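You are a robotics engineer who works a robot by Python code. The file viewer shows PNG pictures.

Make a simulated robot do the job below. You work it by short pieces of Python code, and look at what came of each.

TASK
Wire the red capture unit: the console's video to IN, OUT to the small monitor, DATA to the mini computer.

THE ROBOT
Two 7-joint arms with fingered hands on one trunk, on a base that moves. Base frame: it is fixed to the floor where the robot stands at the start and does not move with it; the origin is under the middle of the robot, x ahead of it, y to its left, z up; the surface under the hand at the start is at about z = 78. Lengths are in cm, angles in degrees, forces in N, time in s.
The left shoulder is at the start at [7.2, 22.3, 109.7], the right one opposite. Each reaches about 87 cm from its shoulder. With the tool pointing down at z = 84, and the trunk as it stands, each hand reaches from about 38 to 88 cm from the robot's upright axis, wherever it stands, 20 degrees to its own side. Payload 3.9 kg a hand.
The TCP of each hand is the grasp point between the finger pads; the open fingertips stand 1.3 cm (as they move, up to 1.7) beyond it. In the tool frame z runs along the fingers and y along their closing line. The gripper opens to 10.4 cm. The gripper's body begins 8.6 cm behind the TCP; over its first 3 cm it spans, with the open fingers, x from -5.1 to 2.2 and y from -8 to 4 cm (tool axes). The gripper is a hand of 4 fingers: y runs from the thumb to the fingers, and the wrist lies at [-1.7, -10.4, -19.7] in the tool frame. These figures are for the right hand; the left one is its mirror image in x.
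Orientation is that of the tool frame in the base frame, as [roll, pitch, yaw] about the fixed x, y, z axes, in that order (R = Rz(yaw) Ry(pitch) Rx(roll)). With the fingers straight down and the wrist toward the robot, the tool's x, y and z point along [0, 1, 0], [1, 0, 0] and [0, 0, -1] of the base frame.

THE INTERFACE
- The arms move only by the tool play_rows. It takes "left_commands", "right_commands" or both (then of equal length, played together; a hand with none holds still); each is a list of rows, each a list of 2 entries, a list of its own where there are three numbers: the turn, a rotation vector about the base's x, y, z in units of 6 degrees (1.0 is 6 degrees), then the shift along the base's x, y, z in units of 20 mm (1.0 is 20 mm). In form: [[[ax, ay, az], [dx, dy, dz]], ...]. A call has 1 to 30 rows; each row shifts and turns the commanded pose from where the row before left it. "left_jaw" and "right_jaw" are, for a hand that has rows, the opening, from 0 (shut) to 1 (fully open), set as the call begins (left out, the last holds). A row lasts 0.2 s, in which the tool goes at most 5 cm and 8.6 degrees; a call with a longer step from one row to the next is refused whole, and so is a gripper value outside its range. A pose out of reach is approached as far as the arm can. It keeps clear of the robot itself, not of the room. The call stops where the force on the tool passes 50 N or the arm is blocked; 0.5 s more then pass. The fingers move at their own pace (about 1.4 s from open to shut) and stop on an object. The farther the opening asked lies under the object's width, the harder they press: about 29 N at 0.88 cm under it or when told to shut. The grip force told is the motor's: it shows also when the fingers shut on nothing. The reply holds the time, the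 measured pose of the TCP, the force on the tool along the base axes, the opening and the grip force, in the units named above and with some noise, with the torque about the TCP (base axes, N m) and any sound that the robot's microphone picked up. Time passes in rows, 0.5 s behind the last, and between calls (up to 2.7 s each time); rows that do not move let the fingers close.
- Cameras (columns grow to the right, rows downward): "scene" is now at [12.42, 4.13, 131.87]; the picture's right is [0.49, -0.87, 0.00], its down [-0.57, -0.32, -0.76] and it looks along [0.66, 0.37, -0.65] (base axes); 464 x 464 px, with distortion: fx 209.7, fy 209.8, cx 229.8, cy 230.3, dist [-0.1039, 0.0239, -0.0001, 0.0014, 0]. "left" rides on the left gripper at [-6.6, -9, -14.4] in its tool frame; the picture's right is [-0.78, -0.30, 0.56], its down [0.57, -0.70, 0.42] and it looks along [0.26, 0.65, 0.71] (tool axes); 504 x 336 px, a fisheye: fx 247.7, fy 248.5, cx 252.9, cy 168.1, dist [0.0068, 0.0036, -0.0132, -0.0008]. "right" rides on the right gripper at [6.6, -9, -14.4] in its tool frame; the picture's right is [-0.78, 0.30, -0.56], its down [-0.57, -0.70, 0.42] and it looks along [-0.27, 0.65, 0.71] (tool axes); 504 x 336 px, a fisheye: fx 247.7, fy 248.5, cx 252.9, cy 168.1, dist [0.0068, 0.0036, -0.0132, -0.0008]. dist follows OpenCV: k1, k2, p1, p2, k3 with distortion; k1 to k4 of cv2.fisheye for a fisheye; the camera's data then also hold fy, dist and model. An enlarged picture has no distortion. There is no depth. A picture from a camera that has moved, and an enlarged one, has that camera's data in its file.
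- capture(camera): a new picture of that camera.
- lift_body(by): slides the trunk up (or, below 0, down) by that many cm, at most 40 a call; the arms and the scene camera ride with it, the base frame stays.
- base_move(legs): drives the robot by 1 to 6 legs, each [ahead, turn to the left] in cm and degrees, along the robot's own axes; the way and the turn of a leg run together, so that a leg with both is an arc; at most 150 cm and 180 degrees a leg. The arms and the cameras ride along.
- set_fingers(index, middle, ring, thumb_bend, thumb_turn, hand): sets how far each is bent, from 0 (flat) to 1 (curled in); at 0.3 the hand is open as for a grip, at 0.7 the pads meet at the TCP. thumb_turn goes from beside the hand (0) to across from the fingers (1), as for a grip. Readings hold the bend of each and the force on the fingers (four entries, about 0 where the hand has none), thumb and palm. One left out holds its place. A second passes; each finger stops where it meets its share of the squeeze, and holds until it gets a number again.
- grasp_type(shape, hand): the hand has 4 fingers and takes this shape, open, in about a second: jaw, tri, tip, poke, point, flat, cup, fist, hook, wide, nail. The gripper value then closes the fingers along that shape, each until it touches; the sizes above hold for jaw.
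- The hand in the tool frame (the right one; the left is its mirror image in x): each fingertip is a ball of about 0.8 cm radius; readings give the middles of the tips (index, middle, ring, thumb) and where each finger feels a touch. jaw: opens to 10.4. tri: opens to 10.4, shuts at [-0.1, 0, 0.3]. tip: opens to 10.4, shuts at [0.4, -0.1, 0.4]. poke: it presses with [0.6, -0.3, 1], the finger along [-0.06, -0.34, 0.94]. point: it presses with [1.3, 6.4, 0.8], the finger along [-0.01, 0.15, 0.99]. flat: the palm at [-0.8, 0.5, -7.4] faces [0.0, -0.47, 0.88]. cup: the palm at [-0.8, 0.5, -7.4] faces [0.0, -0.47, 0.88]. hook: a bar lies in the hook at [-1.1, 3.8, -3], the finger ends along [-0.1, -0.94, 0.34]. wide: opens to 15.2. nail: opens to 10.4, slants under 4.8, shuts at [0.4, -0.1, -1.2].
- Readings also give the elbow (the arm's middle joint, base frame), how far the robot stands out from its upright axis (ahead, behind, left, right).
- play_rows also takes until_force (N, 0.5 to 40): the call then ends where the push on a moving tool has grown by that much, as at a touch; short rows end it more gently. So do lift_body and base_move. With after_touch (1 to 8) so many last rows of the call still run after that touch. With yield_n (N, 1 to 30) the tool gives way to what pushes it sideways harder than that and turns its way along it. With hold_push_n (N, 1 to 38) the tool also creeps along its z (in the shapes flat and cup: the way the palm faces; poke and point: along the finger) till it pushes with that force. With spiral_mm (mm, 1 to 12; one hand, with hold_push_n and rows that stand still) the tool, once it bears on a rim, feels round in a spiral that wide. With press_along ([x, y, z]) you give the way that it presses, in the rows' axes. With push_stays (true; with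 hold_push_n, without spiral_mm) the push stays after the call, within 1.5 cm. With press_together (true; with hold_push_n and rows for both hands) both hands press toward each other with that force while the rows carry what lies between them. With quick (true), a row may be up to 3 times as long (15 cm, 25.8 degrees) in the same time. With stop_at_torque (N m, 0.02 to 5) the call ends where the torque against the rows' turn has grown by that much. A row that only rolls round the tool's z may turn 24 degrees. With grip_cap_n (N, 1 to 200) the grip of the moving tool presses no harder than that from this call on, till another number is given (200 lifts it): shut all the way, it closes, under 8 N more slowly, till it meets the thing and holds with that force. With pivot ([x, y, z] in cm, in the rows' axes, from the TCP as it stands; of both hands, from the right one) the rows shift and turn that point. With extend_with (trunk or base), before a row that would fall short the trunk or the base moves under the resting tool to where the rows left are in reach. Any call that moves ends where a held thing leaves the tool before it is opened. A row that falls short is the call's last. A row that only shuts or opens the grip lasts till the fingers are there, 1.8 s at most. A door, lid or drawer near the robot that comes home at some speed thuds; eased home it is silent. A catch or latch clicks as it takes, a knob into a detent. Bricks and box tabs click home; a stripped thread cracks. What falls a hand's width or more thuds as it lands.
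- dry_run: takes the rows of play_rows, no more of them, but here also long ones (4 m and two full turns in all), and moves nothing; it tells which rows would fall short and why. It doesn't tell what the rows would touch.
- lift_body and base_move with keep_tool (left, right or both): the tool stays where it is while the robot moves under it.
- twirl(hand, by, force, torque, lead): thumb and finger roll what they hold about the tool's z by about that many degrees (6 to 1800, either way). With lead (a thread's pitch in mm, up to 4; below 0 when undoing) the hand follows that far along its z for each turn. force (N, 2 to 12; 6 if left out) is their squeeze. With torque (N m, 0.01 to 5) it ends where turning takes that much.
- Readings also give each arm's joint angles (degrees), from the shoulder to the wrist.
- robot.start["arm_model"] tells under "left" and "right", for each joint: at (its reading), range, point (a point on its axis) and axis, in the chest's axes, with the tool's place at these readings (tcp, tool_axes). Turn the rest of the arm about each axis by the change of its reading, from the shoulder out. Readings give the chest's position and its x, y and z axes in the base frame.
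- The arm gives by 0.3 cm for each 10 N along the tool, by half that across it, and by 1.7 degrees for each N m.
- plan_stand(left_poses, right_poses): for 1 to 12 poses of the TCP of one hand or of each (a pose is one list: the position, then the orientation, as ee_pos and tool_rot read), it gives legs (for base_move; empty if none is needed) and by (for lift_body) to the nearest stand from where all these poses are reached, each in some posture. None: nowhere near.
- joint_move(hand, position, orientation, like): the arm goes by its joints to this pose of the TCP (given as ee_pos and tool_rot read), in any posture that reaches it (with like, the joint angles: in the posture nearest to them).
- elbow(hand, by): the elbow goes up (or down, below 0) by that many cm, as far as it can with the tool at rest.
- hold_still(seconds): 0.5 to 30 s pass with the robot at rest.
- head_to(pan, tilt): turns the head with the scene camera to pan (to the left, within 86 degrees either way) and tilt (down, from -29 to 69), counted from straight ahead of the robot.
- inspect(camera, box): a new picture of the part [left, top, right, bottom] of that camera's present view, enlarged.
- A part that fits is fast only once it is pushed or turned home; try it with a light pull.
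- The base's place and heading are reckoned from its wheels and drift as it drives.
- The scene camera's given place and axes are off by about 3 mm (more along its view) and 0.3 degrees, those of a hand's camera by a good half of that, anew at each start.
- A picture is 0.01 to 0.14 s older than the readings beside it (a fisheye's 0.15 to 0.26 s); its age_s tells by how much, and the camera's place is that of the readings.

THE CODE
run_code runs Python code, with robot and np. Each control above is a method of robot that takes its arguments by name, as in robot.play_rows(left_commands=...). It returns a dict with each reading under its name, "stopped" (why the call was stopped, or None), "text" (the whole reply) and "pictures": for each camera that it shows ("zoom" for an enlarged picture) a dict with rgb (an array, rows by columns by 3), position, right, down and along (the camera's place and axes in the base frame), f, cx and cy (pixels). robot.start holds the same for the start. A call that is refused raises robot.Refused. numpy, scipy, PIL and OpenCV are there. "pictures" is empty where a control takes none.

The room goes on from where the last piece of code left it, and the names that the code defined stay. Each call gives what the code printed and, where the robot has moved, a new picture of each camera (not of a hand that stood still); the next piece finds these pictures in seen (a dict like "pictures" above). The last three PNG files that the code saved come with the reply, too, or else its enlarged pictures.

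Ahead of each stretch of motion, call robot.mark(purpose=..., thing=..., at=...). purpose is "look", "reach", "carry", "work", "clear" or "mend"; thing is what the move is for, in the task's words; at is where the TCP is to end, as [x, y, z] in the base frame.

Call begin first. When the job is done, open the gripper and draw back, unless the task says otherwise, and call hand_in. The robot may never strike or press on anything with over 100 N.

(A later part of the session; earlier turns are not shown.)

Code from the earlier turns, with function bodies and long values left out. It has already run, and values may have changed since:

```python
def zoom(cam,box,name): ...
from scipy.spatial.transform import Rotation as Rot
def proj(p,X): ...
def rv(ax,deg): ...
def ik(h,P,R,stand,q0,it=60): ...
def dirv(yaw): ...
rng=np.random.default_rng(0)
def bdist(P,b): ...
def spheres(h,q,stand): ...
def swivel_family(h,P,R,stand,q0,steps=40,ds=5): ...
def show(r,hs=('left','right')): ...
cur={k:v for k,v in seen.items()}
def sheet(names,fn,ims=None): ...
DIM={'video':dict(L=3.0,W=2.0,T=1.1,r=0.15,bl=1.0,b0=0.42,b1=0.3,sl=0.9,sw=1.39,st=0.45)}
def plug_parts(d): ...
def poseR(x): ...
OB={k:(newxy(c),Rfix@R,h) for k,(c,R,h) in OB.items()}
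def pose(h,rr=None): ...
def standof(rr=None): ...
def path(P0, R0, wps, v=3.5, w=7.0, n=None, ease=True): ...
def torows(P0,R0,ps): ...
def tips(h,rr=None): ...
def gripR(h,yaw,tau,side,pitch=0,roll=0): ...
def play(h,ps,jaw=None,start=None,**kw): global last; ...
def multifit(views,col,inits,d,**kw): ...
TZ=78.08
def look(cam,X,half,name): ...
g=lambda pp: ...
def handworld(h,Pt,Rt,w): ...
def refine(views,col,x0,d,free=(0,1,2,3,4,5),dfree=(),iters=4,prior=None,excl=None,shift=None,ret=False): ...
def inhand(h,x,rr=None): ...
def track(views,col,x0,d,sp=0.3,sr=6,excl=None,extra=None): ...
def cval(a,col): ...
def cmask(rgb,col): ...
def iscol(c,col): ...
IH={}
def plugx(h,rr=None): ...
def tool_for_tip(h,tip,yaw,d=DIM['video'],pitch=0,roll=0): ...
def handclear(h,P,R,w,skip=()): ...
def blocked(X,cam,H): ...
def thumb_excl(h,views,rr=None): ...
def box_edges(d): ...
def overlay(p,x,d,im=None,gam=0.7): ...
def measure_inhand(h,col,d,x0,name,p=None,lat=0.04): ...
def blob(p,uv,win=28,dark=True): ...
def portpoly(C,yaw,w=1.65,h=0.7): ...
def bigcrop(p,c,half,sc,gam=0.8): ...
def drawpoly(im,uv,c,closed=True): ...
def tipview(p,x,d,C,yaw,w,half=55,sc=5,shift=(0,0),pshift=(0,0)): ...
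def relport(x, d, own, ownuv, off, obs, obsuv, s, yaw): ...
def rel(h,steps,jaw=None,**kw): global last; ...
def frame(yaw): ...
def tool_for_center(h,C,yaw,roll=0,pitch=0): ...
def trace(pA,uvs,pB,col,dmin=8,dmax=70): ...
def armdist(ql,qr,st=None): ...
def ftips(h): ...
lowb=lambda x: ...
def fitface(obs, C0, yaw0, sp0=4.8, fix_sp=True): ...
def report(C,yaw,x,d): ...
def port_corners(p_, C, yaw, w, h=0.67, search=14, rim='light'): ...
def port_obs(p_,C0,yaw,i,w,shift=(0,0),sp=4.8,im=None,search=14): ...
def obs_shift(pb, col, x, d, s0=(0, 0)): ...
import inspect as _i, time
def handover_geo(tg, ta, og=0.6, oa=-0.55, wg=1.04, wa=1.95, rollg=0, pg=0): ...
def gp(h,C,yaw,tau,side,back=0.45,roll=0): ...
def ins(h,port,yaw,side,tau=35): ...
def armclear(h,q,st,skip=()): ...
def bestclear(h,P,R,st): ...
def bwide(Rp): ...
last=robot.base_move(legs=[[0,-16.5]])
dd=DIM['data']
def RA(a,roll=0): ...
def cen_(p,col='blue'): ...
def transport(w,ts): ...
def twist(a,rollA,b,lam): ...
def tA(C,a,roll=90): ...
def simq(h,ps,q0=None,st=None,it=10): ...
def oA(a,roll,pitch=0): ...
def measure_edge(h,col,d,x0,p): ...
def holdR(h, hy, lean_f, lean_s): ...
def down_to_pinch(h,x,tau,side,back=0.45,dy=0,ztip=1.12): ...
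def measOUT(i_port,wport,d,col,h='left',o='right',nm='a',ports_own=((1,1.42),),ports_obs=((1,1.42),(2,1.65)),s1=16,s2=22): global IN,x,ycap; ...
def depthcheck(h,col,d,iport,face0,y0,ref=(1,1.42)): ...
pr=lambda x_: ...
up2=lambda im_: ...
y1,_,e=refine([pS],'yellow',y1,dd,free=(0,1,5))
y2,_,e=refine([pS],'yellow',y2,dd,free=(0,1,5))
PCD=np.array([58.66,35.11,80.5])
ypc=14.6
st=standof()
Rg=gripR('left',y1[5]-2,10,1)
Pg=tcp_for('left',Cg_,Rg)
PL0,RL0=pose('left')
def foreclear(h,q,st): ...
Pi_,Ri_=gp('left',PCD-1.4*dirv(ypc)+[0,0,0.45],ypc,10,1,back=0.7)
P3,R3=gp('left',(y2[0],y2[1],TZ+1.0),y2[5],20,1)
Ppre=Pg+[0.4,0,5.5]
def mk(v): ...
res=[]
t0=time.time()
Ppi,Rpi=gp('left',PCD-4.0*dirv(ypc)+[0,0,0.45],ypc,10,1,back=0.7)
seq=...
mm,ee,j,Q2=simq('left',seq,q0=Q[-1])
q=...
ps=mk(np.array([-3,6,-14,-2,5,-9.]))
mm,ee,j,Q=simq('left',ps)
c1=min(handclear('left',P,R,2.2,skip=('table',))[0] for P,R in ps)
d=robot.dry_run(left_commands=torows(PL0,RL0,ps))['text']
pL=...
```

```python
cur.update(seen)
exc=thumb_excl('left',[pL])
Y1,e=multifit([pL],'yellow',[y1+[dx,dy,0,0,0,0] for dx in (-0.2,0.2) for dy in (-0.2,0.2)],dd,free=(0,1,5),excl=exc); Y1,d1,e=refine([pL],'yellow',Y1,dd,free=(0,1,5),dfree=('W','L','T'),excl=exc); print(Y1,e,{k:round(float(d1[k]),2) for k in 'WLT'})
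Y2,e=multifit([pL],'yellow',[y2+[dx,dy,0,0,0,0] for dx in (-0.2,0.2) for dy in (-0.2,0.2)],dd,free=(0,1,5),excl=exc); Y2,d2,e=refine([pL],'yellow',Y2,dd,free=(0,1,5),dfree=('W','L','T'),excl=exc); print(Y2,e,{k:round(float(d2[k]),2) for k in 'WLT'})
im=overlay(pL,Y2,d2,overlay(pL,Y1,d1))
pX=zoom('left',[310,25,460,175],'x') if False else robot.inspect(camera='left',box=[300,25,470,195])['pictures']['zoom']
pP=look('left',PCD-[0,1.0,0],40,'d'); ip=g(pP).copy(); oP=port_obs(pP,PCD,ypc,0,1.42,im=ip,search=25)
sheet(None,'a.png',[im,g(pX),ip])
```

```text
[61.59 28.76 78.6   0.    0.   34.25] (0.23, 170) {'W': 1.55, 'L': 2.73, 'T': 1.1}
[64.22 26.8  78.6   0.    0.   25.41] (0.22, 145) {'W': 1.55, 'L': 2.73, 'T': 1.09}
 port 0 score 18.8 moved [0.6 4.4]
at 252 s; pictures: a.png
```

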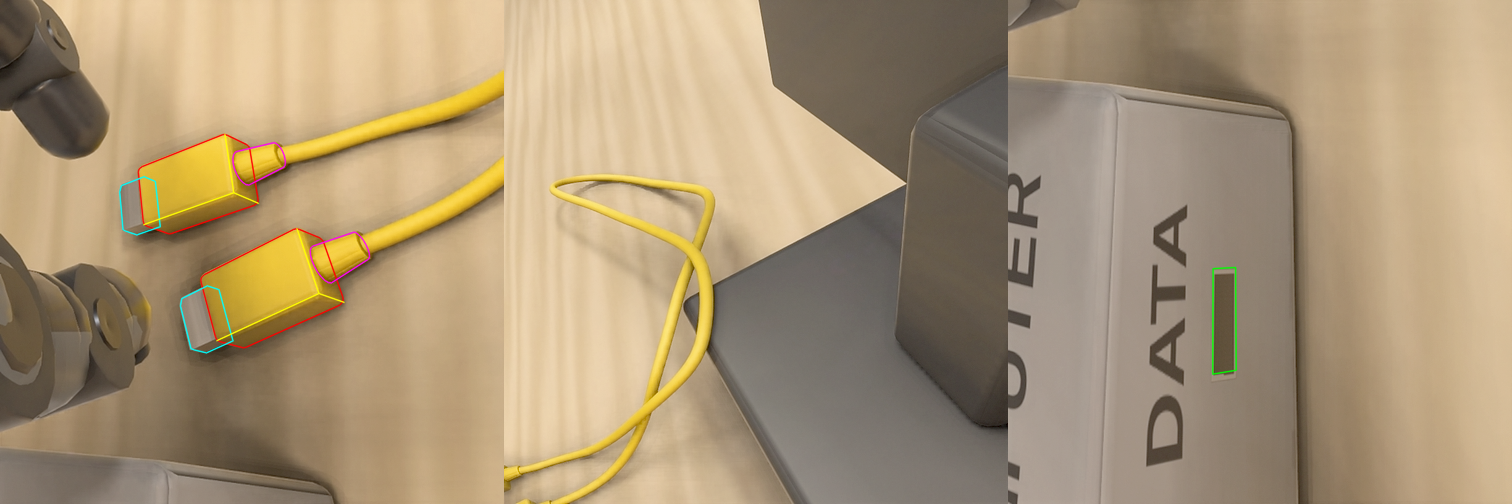

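```python
dd=dict(dd); dd['W']=1.55; dd['L']=2.76; DIM['data']=dd
aY=dirv(Y1[5]); lY=dirv(Y1[5]+90)
P0,R0=pose('left'); Rg=gripR('left',Y1[5]-3,10,1); f=np.array([[-0.8,1.68,0.42],[0,0,0],[0,0,0],[-0.02,-1.8,0.33]])
dz=(Rg@(f[0]-f[3]))[2]; Rg=rv(aY,np.degrees(dz/3.5))@Rg
Ci=Y1[:3]-0.72*aY-(0.775+0.82+0.12)*lY; Ci[2]=TZ+1.05; Pg=Ci-Rg@f[0]
print('thumb in plug',poseR(Y1).T@(Pg+Rg@f[3]-Y1[:3]),'index in far plug',poseR(Y2).T@(Ci-Y2[:3]),handclear('left',Pg,Rg,2.0,skip=('table',)))
ps=path(P0,R0,[(Pg+[0,0,3.0],Rg),(Pg+[0,0,1.2],Rg)],v=1.3); mm,ee,j,Q=simq('left',ps+[(Pg,Rg)]); print(np.round(Q[-1]),foreclear('left',Q[-1],standof()))
play('left',ps,jaw=0.18,until_force=3)
pL=look('left',(Y1[:3]+Y2[:3])/2+[0,1,0],55,'a'); pS=look('scene',(54,30,86),30,'b'); exc=thumb_excl('left',[pL])
Y1b,_,e=refine([pL],'yellow',Y1,dd,free=(0,1,5),excl=exc); print(Y1b,e,[poseR(Y1b).T@(t_-Y1b[:3]) for t_ in tips('left')])
sheet(None,'a.png',[overlay(pL,Y1b,dd),g(pS)])
```

```text
thumb in plug [-0.53  1.85  0.53] index in far plug [-1.99  1.09  0.53] [(0.4, 'pc', 'th2'), (1.3, 'screen', 'cam'), (6.4, 'monbase', 'th1')]
[  65.   24. -112.   50.   -7.    6.   87.] (6.3, 'fore')
t 254.8 stopped None base [-1.19, 13.9, 13.5] chest [-0.89, 13.66, 130.58]
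  left pos [61.31, 28.64, 80.73] rot [176.6, -9.3, 44.2] F [0.3, 0.3, -0.6] T [0.01, 0.03, 0.0] w 1.7 g 0.1
    q [67.2, 25.4, -113.9, 53.5, -6.3, 5.3, 88.2] tips [[-0.77, 1.62, 0.38], [1.17, -0.39, -4.5], [3.03, -0.73, -5.31], [-0.03, -1.82, 0.25]] ff [0.1, 0.0, 0.0, 0.0, 0.0, 0.0]
  > left joints allow a turn about the tool's z of: [30.0, -120.0]
[61.55 28.65 78.6   0.    0.   34.21] (0.32, 137) [array([-0.62, -1.62,  1.73]), array([-0.49,  1.9 ,  1.77])]
at 255 s; pictures: scene, left, a.png
```

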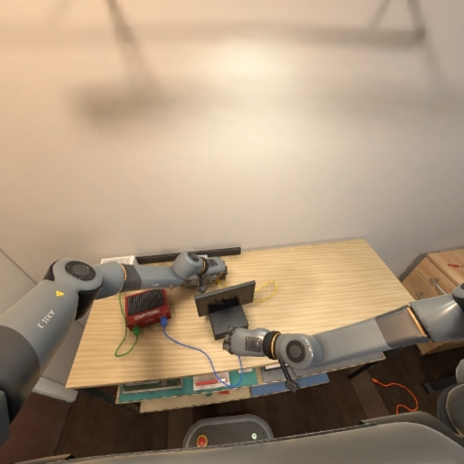

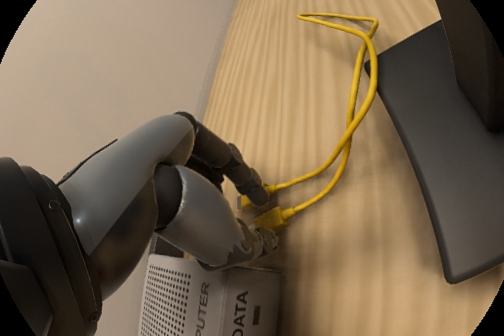

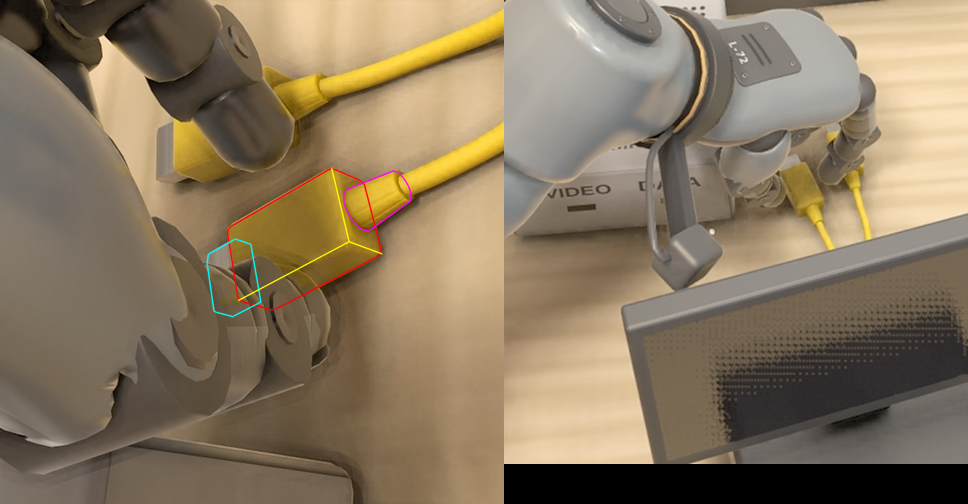

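```python
cur.update(seen)
rel('left',[[0,0,-0.3]-0.06*lY-0.06*aY,[0,0,-0.3],[0,0,-0.25],[0,0,-0.2]]+[[0,0,-0.12]]*5,until_force=2.5)
print([t_-[0,0,TZ] for t_ in tips('left')],last.get('left_touch'))
pL=look('left',(Y1[:3]+Y2[:3])/2+[0,1,0],55,'a'); exc=thumb_excl('left',[pL])
Y1c,_,e=refine([pL],'yellow',Y1b,dd,free=(0,1,3,5),excl=exc); print(Y1c,e,[poseR(Y1c).T@(t_-Y1c[:3]) for t_ in tips('left')])
sheet(None,'a.png',[overlay(pL,Y2,dd,overlay(pL,Y1c,dd)),g(pL)])
```

```text
t 256.9 stopped stopped in row 8 (left hand): the force on the tool changed by as much as was asked; the commanded pose now lies on the row's line, as far along as the tool got base [-1.19, 13.9, 13.5] chest [-0.92, 13.65, 130.57]
  left pos [61.19, 28.64, 79.5] rot [176.6, -9.4, 44.1] F [-0.1, 0.0, 1.1] T [0.03, -0.01, 0.0] w 1.7 g 0.0
    q [65.1, 23.6, -112.9, 50.4, -6.1, 6.0, 86.7] tips [[-0.77, 1.62, 0.38], [1.17, -0.39, -4.5], [3.03, -0.73, -5.31], [-0.03, -1.82, 0.25]] ff [0.0, 0.0, 0.0, 0.1, 0.5, 0.0]
  > left joints allow a turn about the tool's z of: [30.0, -110.0]
  > stopped in row 8 (left hand): the force on the tool changed by as much as was asked; the commanded pose now lies on the row's line, as far along as the tool got
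[array([61.82, 26.97,  1.01]), array([59.96, 29.95,  1.06])] [None, None, None, [-0.44, -2.2, 1.3]]
[61.58 28.83 78.6   2.88  0.   34.12] (0.32, 111) [array([-0.85, -1.65,  0.58]), array([-0.71,  1.87,  0.45])]
at 257 s; pictures: scene, left, a.png
```

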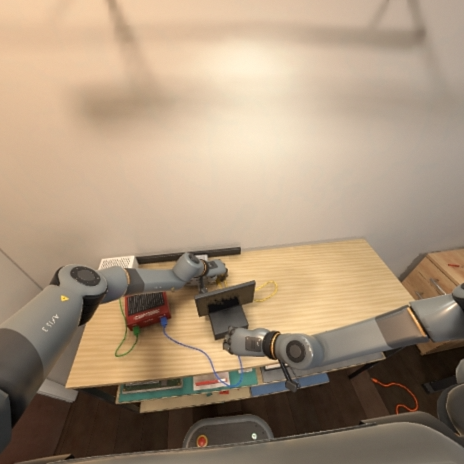

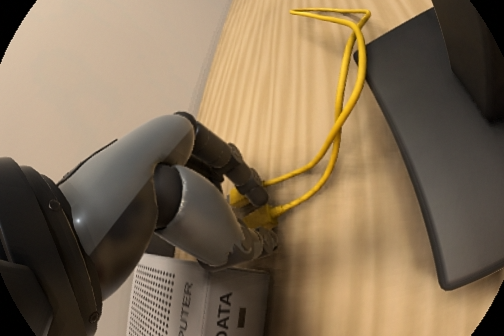

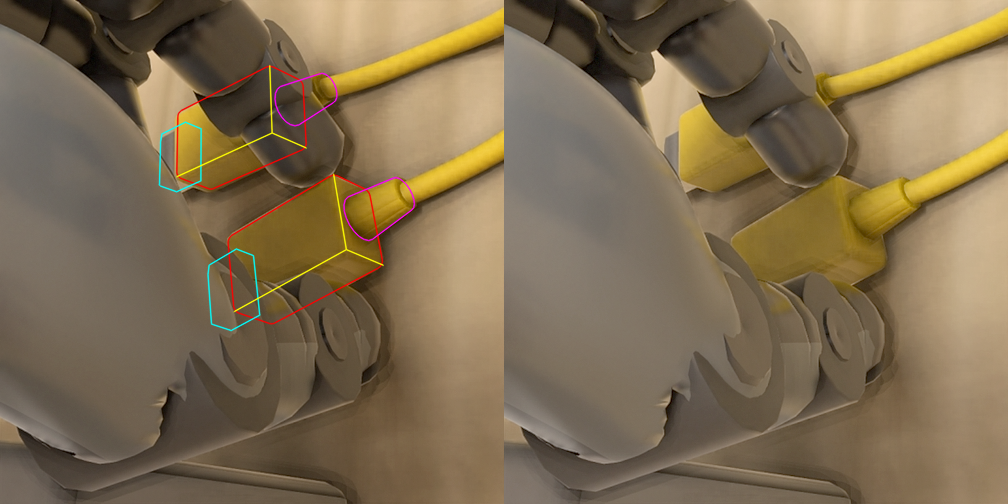

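```python
cur.update(seen)
rel('left',[0.14*aY+0.05*lY]+[[0,0,0]]*4,jaw=0,grip_cap_n=18)
print([t_-[0,0,TZ] for t_ in tips('left')],last.get('left_touch'))
x,e,p,im=measure_inhand('left','yellow',dd,Y1c,'c'); print(x,e); sheet(None,'a.png',[im,g(p)])
P0,R0=pose('left'); print([poseR(x).T@(P0+R0@np.array(t_)-x[:3]) for t_ in (last['left_touch'][0],last['left_touch'][3])])
```

```text
t 258.4 stopped None base [-1.19, 13.9, 13.5] chest [-0.88, 13.66, 130.57]
  left pos [61.19, 28.6, 79.48] rot [176.6, -9.4, 44.1] F [0.0, -0.8, 0.5] T [0.03, 0.0, -0.02] w 0.93 g 18.2
    q [65.0, 23.7, -112.7, 50.4, -6.2, 6.1, 86.5] tips [[-0.76, 1.01, 0.37], [1.11, -0.29, -5.27], [3.02, -0.75, -6.06], [0.29, -1.33, 0.16]] ff [17.2, 0.0, 0.1, 0.1, 17.3, 0.1]
  > left joints allow a turn about the tool's z of: [30.0, -110.0]
[array([61.4 , 27.37,  0.97]), array([60.51, 29.77,  1.21])] [[-0.62, 0.68, 0.45], None, None, [0.02, -0.81, 0.29]]
  spread [0.   0.   0.   0.02 0.03 0.02] tips in plug [-0.82 -1.28  0.5 ] [-1.    1.28  0.51]
[61.8  28.87 78.64  4.95  1.94 16.81] (0.34, 114)
[array([-0.83, -0.93,  0.39]), array([-0.97,  0.69,  0.42])]
at 258 s; pictures: scene, left, a.png
```

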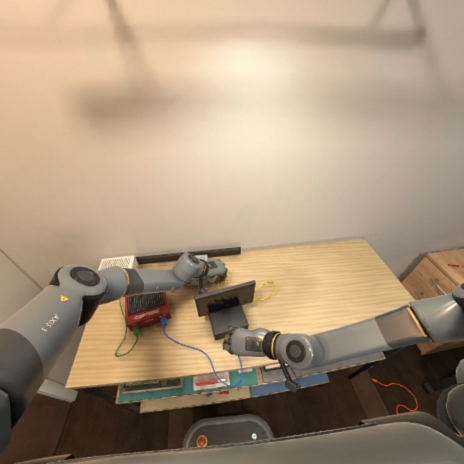

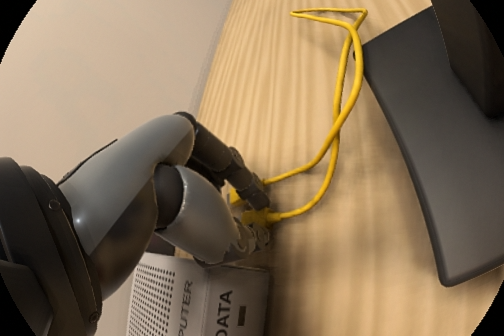

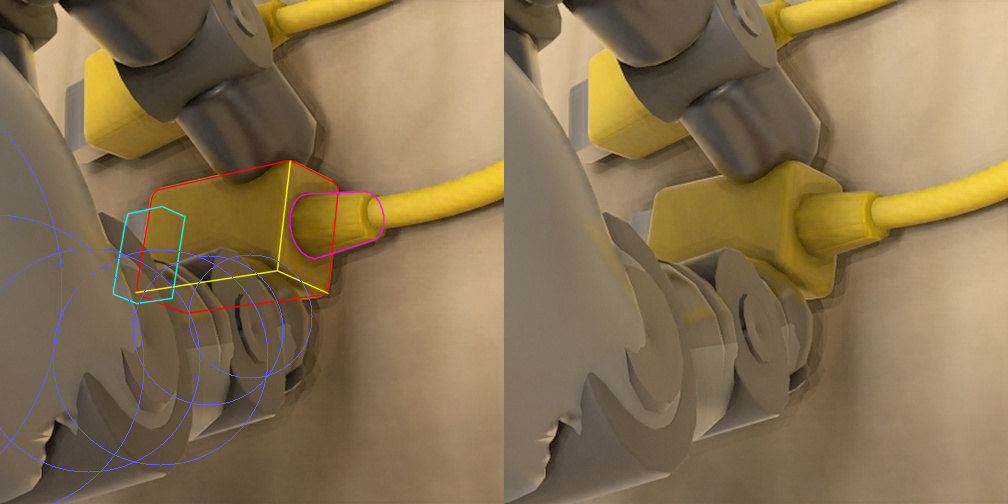

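```python
cur.update(seen); IH['left']=inhand('left',x); st=standof()
fP=fitface(oP,PCD,ypc)
ap=dirv(ypc); lp=dirv(ypc+90)
Pf,Rf=tool_for_tip('left',PCD+0.9*ap,ypc,dd); print(handclear('left',Pf,Rf,1.5,skip=('table',)))
Q_,r_,N_=handworld('left',Pf,Rf,1.5); dd_=bdist(Q_,OB['pc'])-r_; print(sorted([(round(float(z),1),n) for z,n in zip(dd_,N_)])[:8])
Pp,Rp=tool_for_tip('left',PCD-1.2*ap,ypc,dd); print(Pp,Rot.from_matrix(Rp@R0.T).as_rotvec(degrees=True))
ps=path(P0,R0,[(P0+[0.2,-0.2,3.5],R0),((60.8,30.5,86.3),None),((58.3,34.0,86.6),Rp),(Pp+[0.1,0.1,3.2],Rp),(Pp,Rp)],v=2.2)
mm,ee,j,Q=simq('left',ps); print(len(ps),mm,ee,j)
for (P,R),q in zip(ps,Q):
    t_,Qp=IH['left']; pts=np.vstack(plug_parts(dd))@(R@Qp).T+P+R@t_
    print(np.round(P,1),np.round(q).astype(int),handclear('left',P,R,1.5,skip=('table',))[:2],foreclear('left',q,st),'plug-pc',bdist(pts,OB['pc']).min().round(1))
```

```text
face [58.67 35.18 80.43 14.6   4.8   0.68] res 0.1 0.1
[(0.7, 'pc', 'ring2'), (4.0, 'screen', 'cam'), (6.6, 'monbase', 'th1')]
[(0.7, 'mid2'), (0.7, 'mid2'), (0.7, 'mid2'), (0.7, 'ring2'), (0.8, 'mid1'), (0.8, 'mid2'), (0.8, 'mid2'), (0.8, 'ring2')]
[54.63 34.04 81.32] [-4.24 -3.2  -2.12]
11 31.042354522863548 3.794299152961206e-14 4.950757310538016
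[61.3 28.5 80.2] [  66   24 -114   52   -6    5   88] [(0.6, 'pc', 'th2'), (1.2, 'screen', 'cam')] (6.2, 'fore') plug-pc 2.9
[61.4 28.4 81.8] [  69   26 -116   56   -6    5   90] [(0.7, 'pc', 'th2'), (1.3, 'screen', 'cam')] (6.5, 'fore') plug-pc 3.1
[61.3 28.6 83.9] [  72   29 -116   61   -6    4   91] [(1.3, 'pc', 'th3'), (1.3, 'screen', 'cam')] (7.0, 'fore') plug-pc 2.9
[61.1 29.7 85.7] [  73   34 -114   65   -8    4   91] [(1.2, 'pc', 'th3'), (1.8, 'screen', 'cam')] (8.1, 'fore') plug-pc 2.1
[60.4 31.5 86.4] [  70   38 -110   68  -10    5   88] [(1.5, 'pc', 'th3'), (2.3, 'screen', 'cam')] (9.4, 'fore') plug-pc 1.5
[59.3 33.3 86.6] [  67   42 -106   71  -12    6   85] [(1.7, 'pc', 'th3'), (3.3, 'screen', 'cam')] (9.7, 'flange') plug-pc 1.7
[57.4 34.1 86.4] [  64   46 -103   76  -14    5   83] [(2.1, 'pc', 'idx3'), (3.5, 'screen', 'cam')] (8.8, 'flange') plug-pc 1.5
[55.5 34.1 85.5] [  61   48 -102   79  -15    3   82] [(2.8, 'pc', 'idx3'), (3.6, 'screen', 'cam')] (7.5, 'flange') plug-pc 1.0
[54.7 34.1 83.7] [ 57  47 -99  78 -16   2  80] [(3.2, 'pc', 'idx3'), (3.9, 'screen', 'cam')] (7.0, 'flange') plug-pc 1.1
[54.6 34.1 82.1] [ 55  45 -97  75 -17   3  78] [(1.9, 'pc', 'ring1'), (3.8, 'screen', 'cam')] (6.9, 'flange') plug-pc 1.2
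[54.6 34.  81.3] [ 53  44 -96  73 -17   4  77] [(1.2, 'pc', 'ring1'), (3.8, 'screen', 'cam')] (6.9, 'flange') plug-pc 1.2
at 258 s; pictures: none, as the robot has not moved
```

```python
PCD=np.array([58.67,35.15,80.48]); Pp,Rp=tool_for_tip('left',PCD-1.4*ap,ypc,dd)
ps=path(P0,R0,[(P0+[0.2,-0.2,3.5],R0),((60.8,30.5,86.5),None),((58.0,34.0,87.0),Rp),(Pp+[-0.1,0.1,3.4],Rp),(Pp,Rp)],v=2.2)
robot.mark(purpose='carry',thing='yellow data cable plug to DATA of the mini computer',at=Pp.tolist())
play('left',ps,until_force=5)
x,e,p,im=measure_inhand('left','yellow',dd,plugx('left'),'c'); print(x,e,plugx('left')); IH['left']=inhand('left',x)
PCV=PCD+4.8*lp
pa=look('left',PCD+2.2*lp,60,'a'); ia=g(pa).copy(); drawpoly(ia,proj(pa,portpoly(PCD,ypc,1.42,0.67)),(0,255,0)); drawpoly(ia,proj(pa,portpoly(PCV,ypc,1.65,0.67)),(0,255,0))
pS=look('scene',PCD-1.5*ap,16,'b')
sheet(None,'a.png',[im,ia,g(pS)])
```

```text
t 266.8 stopped None base [-1.19, 13.9, 13.5] chest [-0.89, 13.67, 130.57]
  left pos [54.47, 34.13, 81.26] rot [171.1, -8.7, 43.0] F [0.2, 0.2, -0.1] T [0.0, 0.03, -0.04] w 0.96 g 18.1
    q [52.9, 44.8, -96.2, 73.8, -15.4, 3.2, 75.2] tips [[-0.75, 1.17, 0.34], [1.14, -0.16, -5.7], [3.0, -0.5, -6.52], [-0.08, -1.47, 0.25]] ff [19.0, 0.1, 0.0, 0.0, 19.1, 0.0]
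  > left joints allow a turn about the tool's z of: [80.0, -200.0]
  spread [0.   0.   0.   0.04 0.02 0.02] tips in plug [-0.72 -1.27  0.53] [-0.71  1.45  0.45]
[54.8  34.18 80.37 -2.78  2.41 27.86] (0.3, 108) [55.13 34.32 80.44 -0.18  0.02 14.75]
at 267 s; pictures: scene, left, a.png
```

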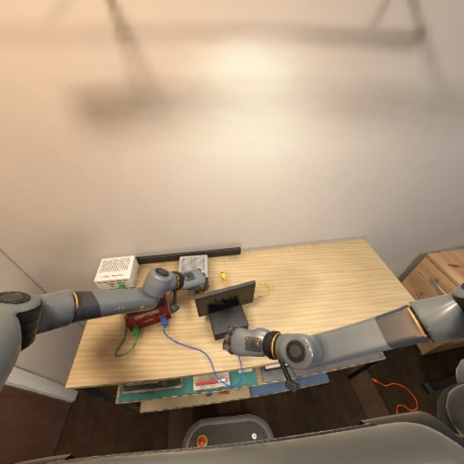

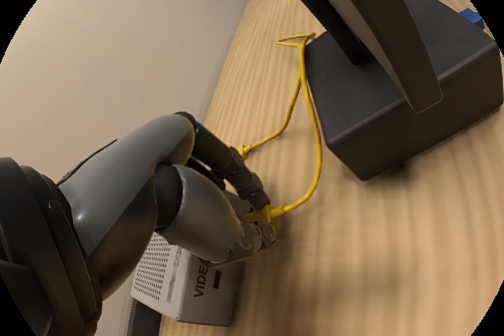

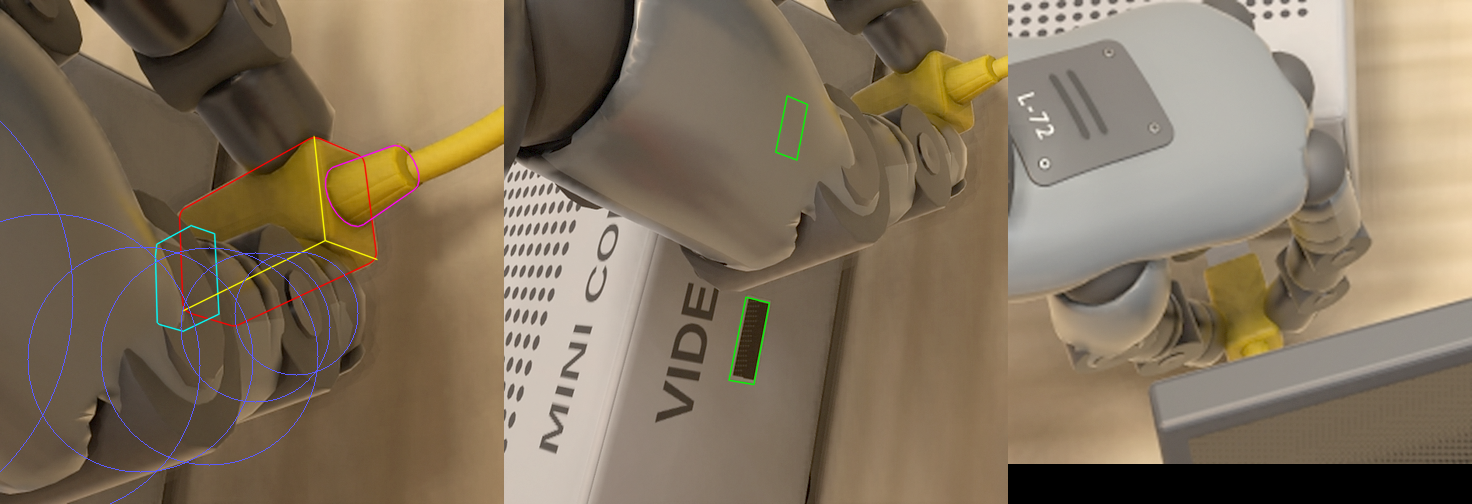

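```python
cur.update(seen)
def pcface(C0,search=16):
    pa=look('left',C0+4.8*lp,28,'a'); ia=g(pa).copy(); o=port_obs(pa,C0+4.8*lp,ypc,0,1.65,im=ia,search=search); f_=fitface(o,C0+4.8*lp,ypc)
    return f_[:3]-4.8*lp,ia,pa,o
Cp,ia,pa,o=pcface(PCD,25); print(Cp); report(Cp,ypc,x,dd)
Pf,Rf=tool_for_tip('left',Cp+0.9*ap,ypc,dd); Q_,r_,N_=handworld('left',Pf,Rf,1.5); dd_=bdist(Q_,OB['pc'])-r_; print(sorted([(round(float(z),1),n) for z,n in zip(dd_,N_)])[:10], handclear('left',Pf,Rf,1.5,skip=('table','pc')))
Cm=(Cp+PCD)/2
Pp,Rp=tool_for_tip('left',Cm-0.55*ap,ypc,dd); ps=path(*pose('left'),[(Pp,Rp)],n=4); mm,ee,j,Q=simq('left',ps); print(np.round(Q[-1]),foreclear('left',Q[-1],standof()))
play('left',ps)
x,e,p,im=measure_inhand('left','yellow',dd,plugx('left'),'c'); print(x,e,plugx('left')); IH['left']=inhand('left',x)
Cp,ia,pa,o=pcface(Cm,25); print(Cp); report(Cp,ypc,x,dd)
pS=look('scene',PCD-1.5*ap,16,'b')
sheet(None,'a.png',[im,ia,overlay(pS,x,dd)])
```

```text
port 0 score 16.9 moved [ 2.6 -4. ]
face [57.43 39.74 80.49 14.56  4.8   0.67] res 0.1 0.1
[58.64 35.1  80.49]
port-tip (ahead,left,up) [ 1.73 -0.6   0.21] plug roll,pitch,yaw-port -2.777308697209722 2.4110458422568786 13.258862386471078
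[(0.6, 'mid2'), (0.7, 'mid2'), (0.7, 'mid2'), (0.8, 'mid2'), (0.8, 'mid3'), (0.9, 'mid1'), (0.9, 'mid2'), (0.9, 'ring2'), (0.9, 'ring2'), (1.0, 'mid2')] [(6.3, 'monbase', 'idx1'), (6.7, 'screen', 'cam'), (8.2, 'cap', 'th1')]
[ 56.  42. -98.  65. -17.  16.  69.] (8.7, 'flange')
t 268.0 stopped None base [-1.19, 13.9, 13.5] chest [-0.89, 13.66, 130.58]
  left pos [55.6, 34.41, 81.66] rot [173.1, -12.0, 29.2] F [0.1, -0.3, 0.2] T [0.04, 0.0, 0.01] w 0.95 g 17.9
    q [56.2, 41.9, -98.2, 65.7, -17.5, 15.8, 68.4] tips [[-0.81, 1.14, 0.42], [1.14, -0.16, -5.7], [3.0, -0.5, -6.52], [0.01, -1.32, 0.32]] ff [18.2, 0.0, 0.1, 0.1, 18.1, 0.1]
  > left joints allow a turn about the tool's z of: [60.0, -210.0]
  spread [0.01 0.   0.   0.3  0.09 0.05] tips in plug [-0.81 -1.38  0.6 ] [-0.77  1.22  0.52]
[56.07 34.54 80.67  1.19 -1.52 11.13] (0.28, 120) [55.96 34.43 80.79 -0.03 -0.27 14.47]
 port 0 score 3.5 moved [-26.   3.]
face [57.62 39.83 80.67 15.24  4.8   0.67] res 0.4 0.1
[58.83 35.18 80.67]
port-tip (ahead,left,up) [ 0.56  0.06 -0.06] plug roll,pitch,yaw-port 1.1941667751739948 -1.515411907739666 -3.4719885532229586
at 268 s; pictures: scene, left, a.png
```

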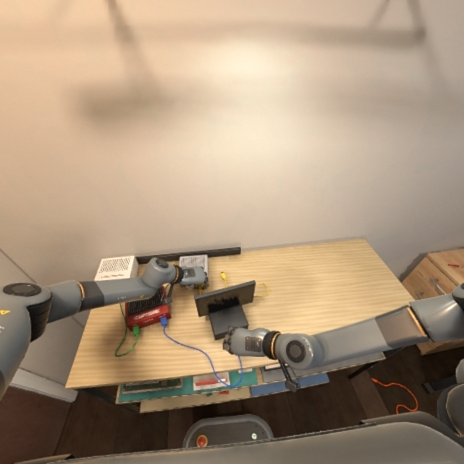

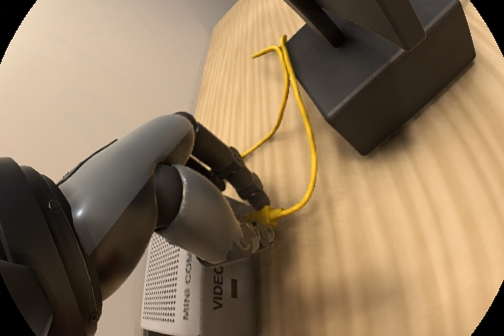

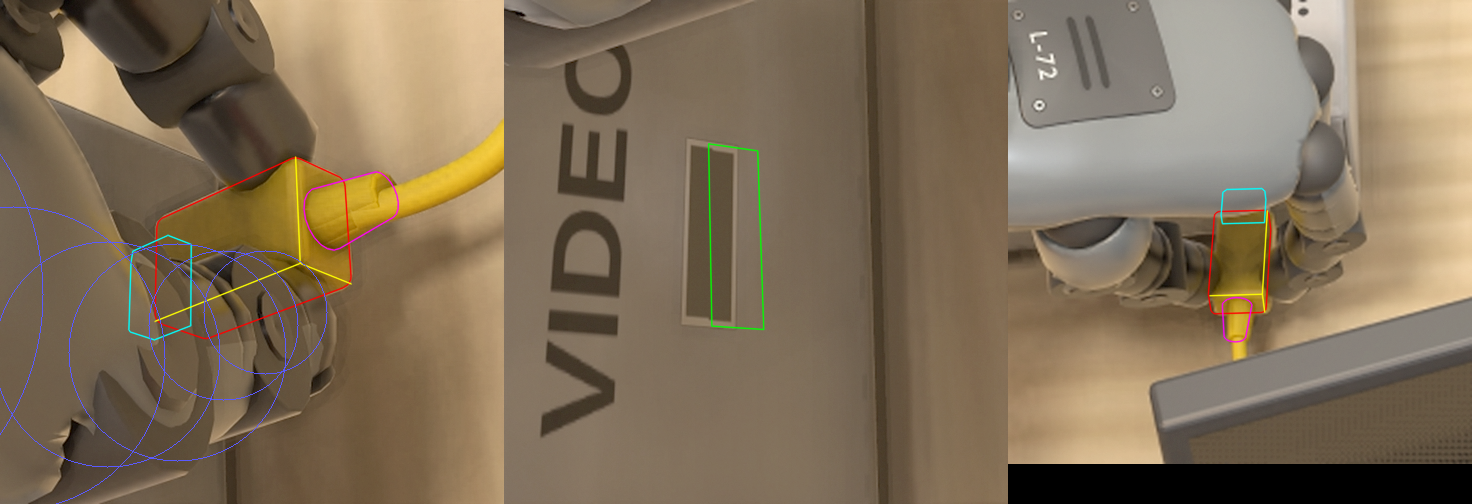

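```python
r=robot.capture(camera='left'); print([k for k in r if k.startswith('left')][:4], r.get('left_ee_pos'), r.get('left_tool_rot'), r['pictures']['left'].get('age_s'))
cur.update(r['pictures'])
Cp,ia,pa,o=pcface(Cm,40); print(Cp)
x,e,p,im=measure_inhand('left','yellow',dd,plugx('left'),'c'); print(x,e,plugx('left')); report(Cp,ypc,x,dd)
print(p['position'],pa['position'],pose('left')[0]+pose('left')[1]@[-6.6,-9,-14.4])
sheet(None,'a.png',[im,ia])
```

```text
[] None None 0.244
 port 0 score 6.3 moved [-40.2  -1. ]
face [57.67 39.8  80.82 15.62  4.8   0.66] res 0.5 0.2
[58.88 35.16 80.82]
  spread [0.   0.   0.   0.05 0.04 0.02] tips in plug [-0.81 -1.35  0.64] [-0.76  1.24  0.5 ]
[56.08 34.54 80.67  2.57 -1.95 11.37] (0.28, 119) [56.07 34.54 80.67  1.19 -1.52 11.13]
port-tip (ahead,left,up) [0.59 0.02 0.08] plug roll,pitch,yaw-port 2.5678716508397987 -1.9456829061354846 -3.232124946318949
[42.32 39.33 93.02] [42.32 39.33 93.02] [42.36 39.23 93.21]
at 268 s; pictures: a.png
```

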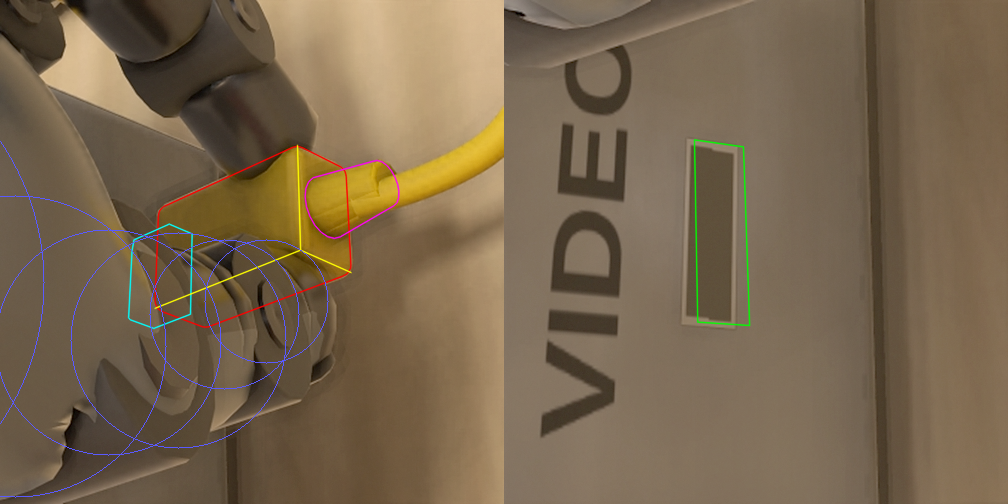

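```python
last=robot.hold_still(seconds=0.5); show(last,('left',))
Cp,ia,pa,o=pcface(Cm,40); print(Cp)
x,e,p,im=measure_inhand('left','yellow',dd,plugx('left'),'c'); print(x,e,plugx('left')); report(Cp,ypc,x,dd)
pS=look('scene',PCD-1.5*ap,16,'b')
sheet(None,'a.png',[im,ia,overlay(pS,x,dd)])
```

```text
t 268.5 stopped None base [-1.19, 13.9, 13.5] chest [-0.89, 13.66, 130.57]
  left pos [55.57, 34.38, 81.66] rot [173.1, -11.9, 29.3] F [-0.8, 0.8, 0.0] T [0.03, 0.03, 0.02] w 0.95 g 17.7
    q [56.2, 41.8, -98.2, 65.7, -17.5, 15.8, 68.5] tips [[-0.81, 1.14, 0.42], [1.14, -0.16, -5.7], [3.0, -0.5, -6.52], [0.01, -1.32, 0.32]] ff [18.2, 0.0, 0.0, 0.0, 18.2, 0.0]
 port 0 score 14.0 moved [-12.   -5.2]
face [57.48 39.74 80.62 14.88  4.8   0.67] res 0.3 0.1
[58.69 35.09 80.62]
  spread [0.   0.   0.   0.06 0.04 0.02] tips in plug [-0.81 -1.37  0.6 ] [-0.78  1.22  0.51]
[56.05 34.51 80.68  1.43 -1.35 11.09] (0.24, 115) [56.04 34.51 80.67  1.16 -1.42 11.23]
port-tip (ahead,left,up) [ 0.43  0.04 -0.11] plug roll,pitch,yaw-port 1.4321775325373585 -1.3531196212634822 -3.509906535662461
at 269 s; pictures: scene, a.png
```

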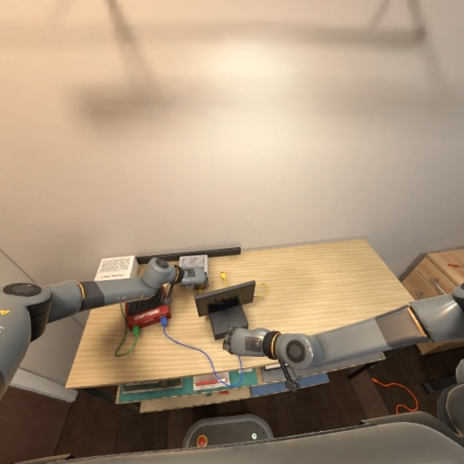

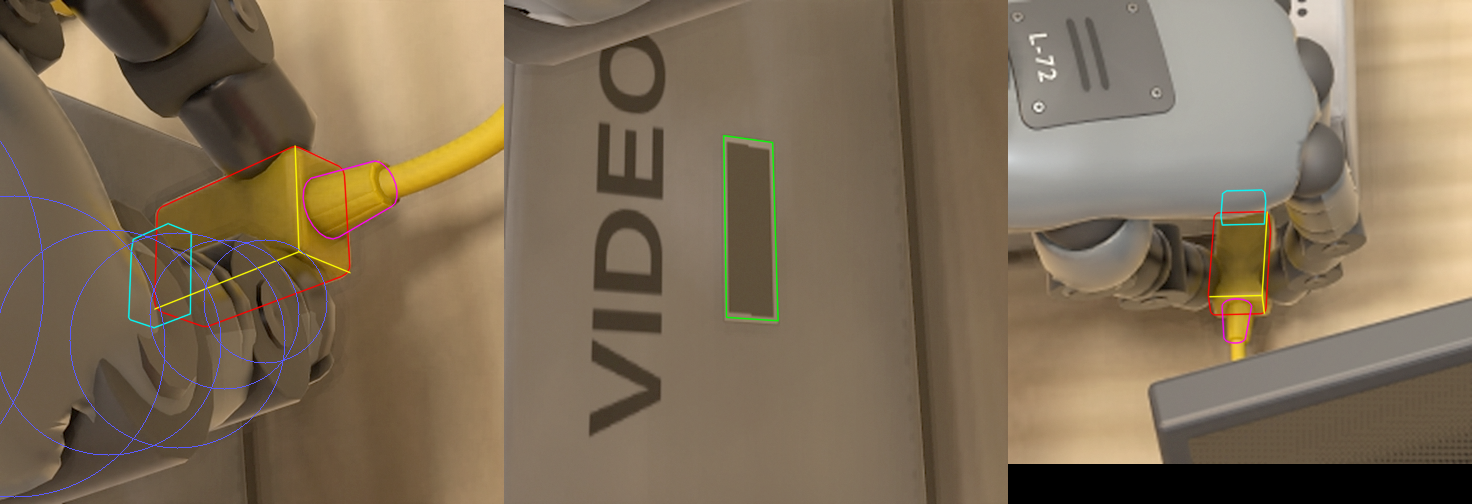

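```python
IH['left']=inhand('left',x)
robot.mark(purpose='work',thing='push the yellow plug into DATA of the mini computer',at=(pose('left')[0]+1.3*ap).tolist())
d_=rel('left',[0.16*ap+0.03*lp+[0,0,-0.09]]+[0.16*ap]*7+[[0,0,0]],until_force=6); print(frame(ypc)@d_, frame(ypc)@np.array(last['left_force']),last['left_touch'])
Cp2,ia,pa,o=pcface(Cp,30); print(Cp2)
x,e,p,im=measure_inhand('left','yellow',dd,plugx('left'),'c'); print(x,e); report(Cp2,ypc,x,dd)
pS=look('scene',PCD-1.5*ap,16,'b')
sheet(None,'a.png',[im,ia,overlay(pS,x,dd)])
```

```text
t 270.1 stopped stopped in row 5 (left hand): the force on the tool changed by as much as was asked; the commanded pose now lies on the row's line, as far along as the tool got base [-1.19, 13.9, 13.5] chest [-0.93, 13.67, 130.57]
  left pos [55.82, 34.4, 81.46] rot [173.0, -11.5, 29.0] F [-1.8, -0.6, -0.8] T [-0.01, 0.01, 0.06] w 0.96 g 18.7
    q [56.2, 41.0, -98.2, 64.2, -17.0, 16.9, 68.3] tips [[-0.81, 1.14, 0.42], [1.14, -0.16, -5.7], [3.0, -0.5, -6.52], [0.05, -1.42, 0.29]] ff [18.4, 0.0, 0.1, 0.0, 18.5, 0.1]
  > left joints allow a turn about the tool's z of: [60.0, -200.0]
  > stopped in row 5 (left hand): the force on the tool changed by as much as was asked; the commanded pose now lies on the row's line, as far along as the tool got
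[ 0.25 -0.04 -0.2 ] [-1.89 -0.13 -0.8 ] [[-0.76, 0.71, 0.43], None, None, [-0.19, -0.8, 0.28]]
 port 0 score 18.4 moved [ 1.4 -3.8]
face [57.45 39.7  80.63 14.56  4.8   0.67] res 0.1 0.1
[58.66 35.05 80.63]
  spread [0.   0.   0.   0.02 0.05 0.02] tips in plug [-0.86 -1.28  0.6 ] [-0.75  1.42  0.55]
[56.31 34.45 80.45  0.81 -0.04 12.38] (0.26, 127)
port-tip (ahead,left,up) [0.15 0.08 0.19] plug roll,pitch,yaw-port 0.8093698580329113 -0.04299322941172863 -2.2229459407629175
at 270 s; pictures: scene, a.png
```

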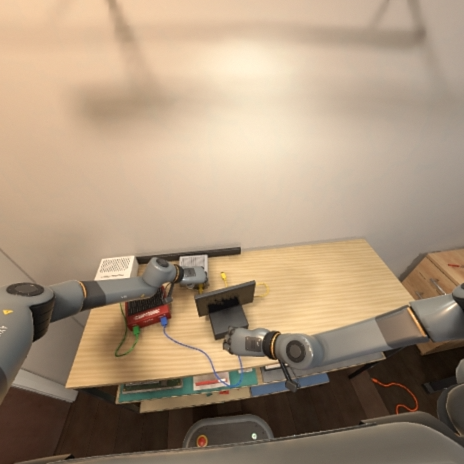

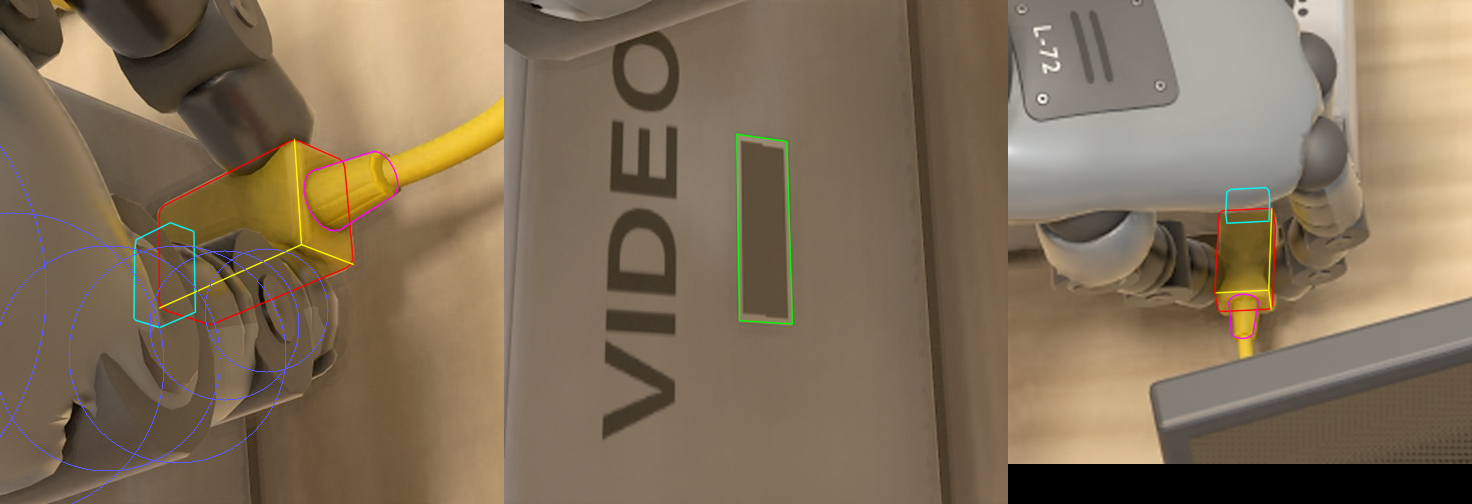

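```python
IH['left']=inhand('left',x); cur.update(seen)
def rayfix(o_,gap,tip):
    # slide the plug along the camera's ray till the gap is as known from touch
    dr=frame(yaw_now)@(tip-cur['left']['position']); return o_-dr/dr[0]*(o_[0]-gap)
yaw_now=ypc
tipP=x[:3]+poseR(x)[:,0]*(dd['L']/2+dd['sl']); o_=frame(ypc)@(Cp2-tipP); of=rayfix(o_,0.0,tipP); print(of); bias=of-o_
d_=rel('left',[-0.3*ap,0.13*lp+[0,0,0.28],[0,0,0],[0,0,0]]); print(frame(ypc)@d_, frame(ypc)@np.array(last['left_force']))
Cp2,ia,pa,o=pcface(Cp,30); print(Cp2)
x,e,p,im=measure_inhand('left','yellow',dd,plugx('left'),'c'); print(x,e); o2=report(Cp2,ypc,x,dd); print('with touch bias',o2+bias)
sheet(None,'a.png',[im,ia])
```

```text
[0.   0.17 0.31]
t 271.0 stopped None base [-1.18, 13.9, 13.5] chest [-0.89, 13.65, 130.57]
  left pos [55.59, 34.58, 81.48] rot [173.2, -11.7, 29.1] F [-0.5, 0.0, 0.6] T [-0.01, 0.01, 0.02] w 0.95 g 17.5
    q [56.3, 41.9, -98.2, 65.3, -17.3, 16.5, 68.5] tips [[-0.81, 1.14, 0.42], [1.14, -0.16, -5.7], [3.0, -0.5, -6.52], [0.15, -1.29, 0.35]] ff [18.1, 0.0, 0.0, 0.0, 17.9, 0.0]
  > left joints allow a turn about the tool's z of: [60.0, -210.0]
[-0.18  0.23  0.02] [-0.48  0.13  0.6 ]
 port 0 score 19.0 moved [  1.4 -13.4]
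face [57.38 39.61 80.71 14.55  4.8   0.67] res 0.2 0.1
[58.59 34.97 80.71]
  spread [0.   0.   0.   0.42 0.16 0.1 ] tips in plug [-0.86 -1.27  0.3 ] [-0.68  1.34  0.24]
[56.12 34.6  80.77  0.83 -0.9  10.93] (0.24, 125)
port-tip (ahead,left,up) [ 0.2  -0.12 -0.1 ] plug roll,pitch,yaw-port 0.8269130448484636 -0.902024046901527 -3.666488903451956
with touch bias [ 0.06 -0.04  0.03]
at 271 s; pictures: scene, a.png
```

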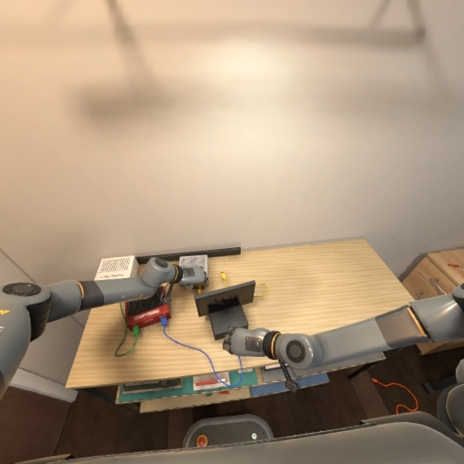

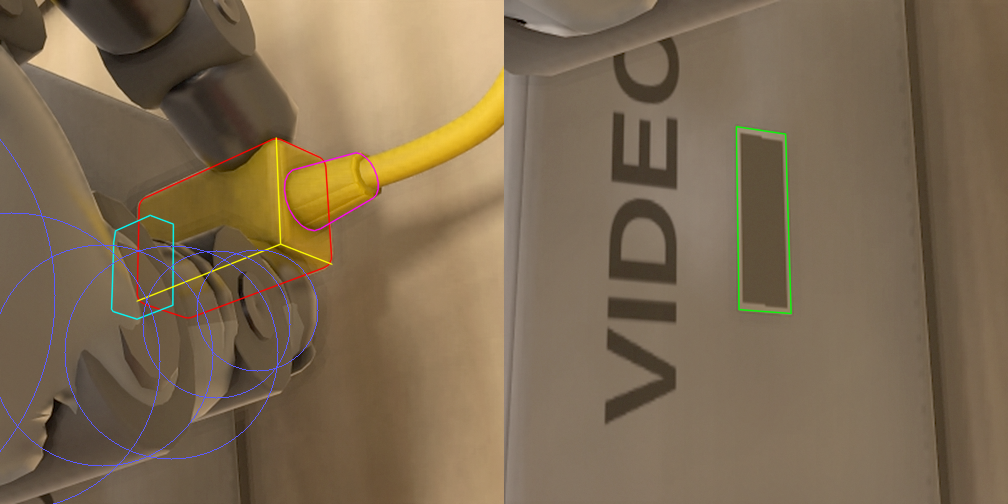

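```python
cur.update(seen)
d_=rel('left',[0.12*ap-0.07*lp]+[0.15*ap]*7+[[0,0,0]],until_force=6); print(frame(ypc)@d_, frame(ypc)@np.array(last['left_force']),last['left_touch'])
Cp2,ia,pa,o=pcface(Cp,30); print(Cp2)
x,e,p,im=measure_inhand('left','yellow',dd,plugx('left'),'c'); print(x,e); o2=report(Cp2,ypc,x,dd)
pS=look('scene',PCD-1.5*ap,16,'b')
sheet(None,'a.png',[im,ia,overlay(pS,x,dd)])
```

```text
t 273.0 stopped stopped in row 7 (left hand): the force on the tool changed by as much as was asked; the commanded pose now lies on the row's line, as far along as the tool got base [-1.18, 13.9, 13.5] chest [-0.93, 13.67, 130.57]
  left pos [56.01, 34.61, 81.59] rot [173.1, -11.4, 28.9] F [-0.7, 0.0, 0.5] T [0.0, 0.01, 0.04] w 0.96 g 18.4
    q [56.6, 41.0, -98.4, 63.6, -16.9, 17.5, 68.4] tips [[-0.81, 1.14, 0.42], [1.14, -0.16, -5.7], [3.0, -0.5, -6.52], [0.08, -1.25, 0.25]] ff [17.8, 0.0, 0.0, 0.1, 18.2, 0.0]
  > left joints allow a turn about the tool's z of: [60.0, -200.0]
  > stopped in row 7 (left hand): the force on the tool changed by as much as was asked; the commanded pose now lies on the row's line, as far along as the tool got
[ 0.41 -0.08  0.11] [-0.68  0.18  0.5 ] [[-0.67, 0.68, 0.36], None, None, [-0.08, -0.76, 0.22]]
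 port 0 score 15.2 moved [-1.  -5.6]
face [57.45 39.69 80.67 14.61  4.8   0.67] res 0.1 0.1
[58.66 35.04 80.67]
  spread [0.   0.   0.   0.09 0.05 0.03] tips in plug [-0.9  -1.25  0.44] [-0.74  1.3   0.47]
[56.57 34.64 80.76  0.52 -1.99 11.91] (0.24, 126)
port-tip (ahead,left,up) [-0.15 -0.03 -0.17] plug roll,pitch,yaw-port 0.5225339733652712 -1.9869853052412563 -2.6911022121413826
at 273 s; pictures: scene, left, a.png
```

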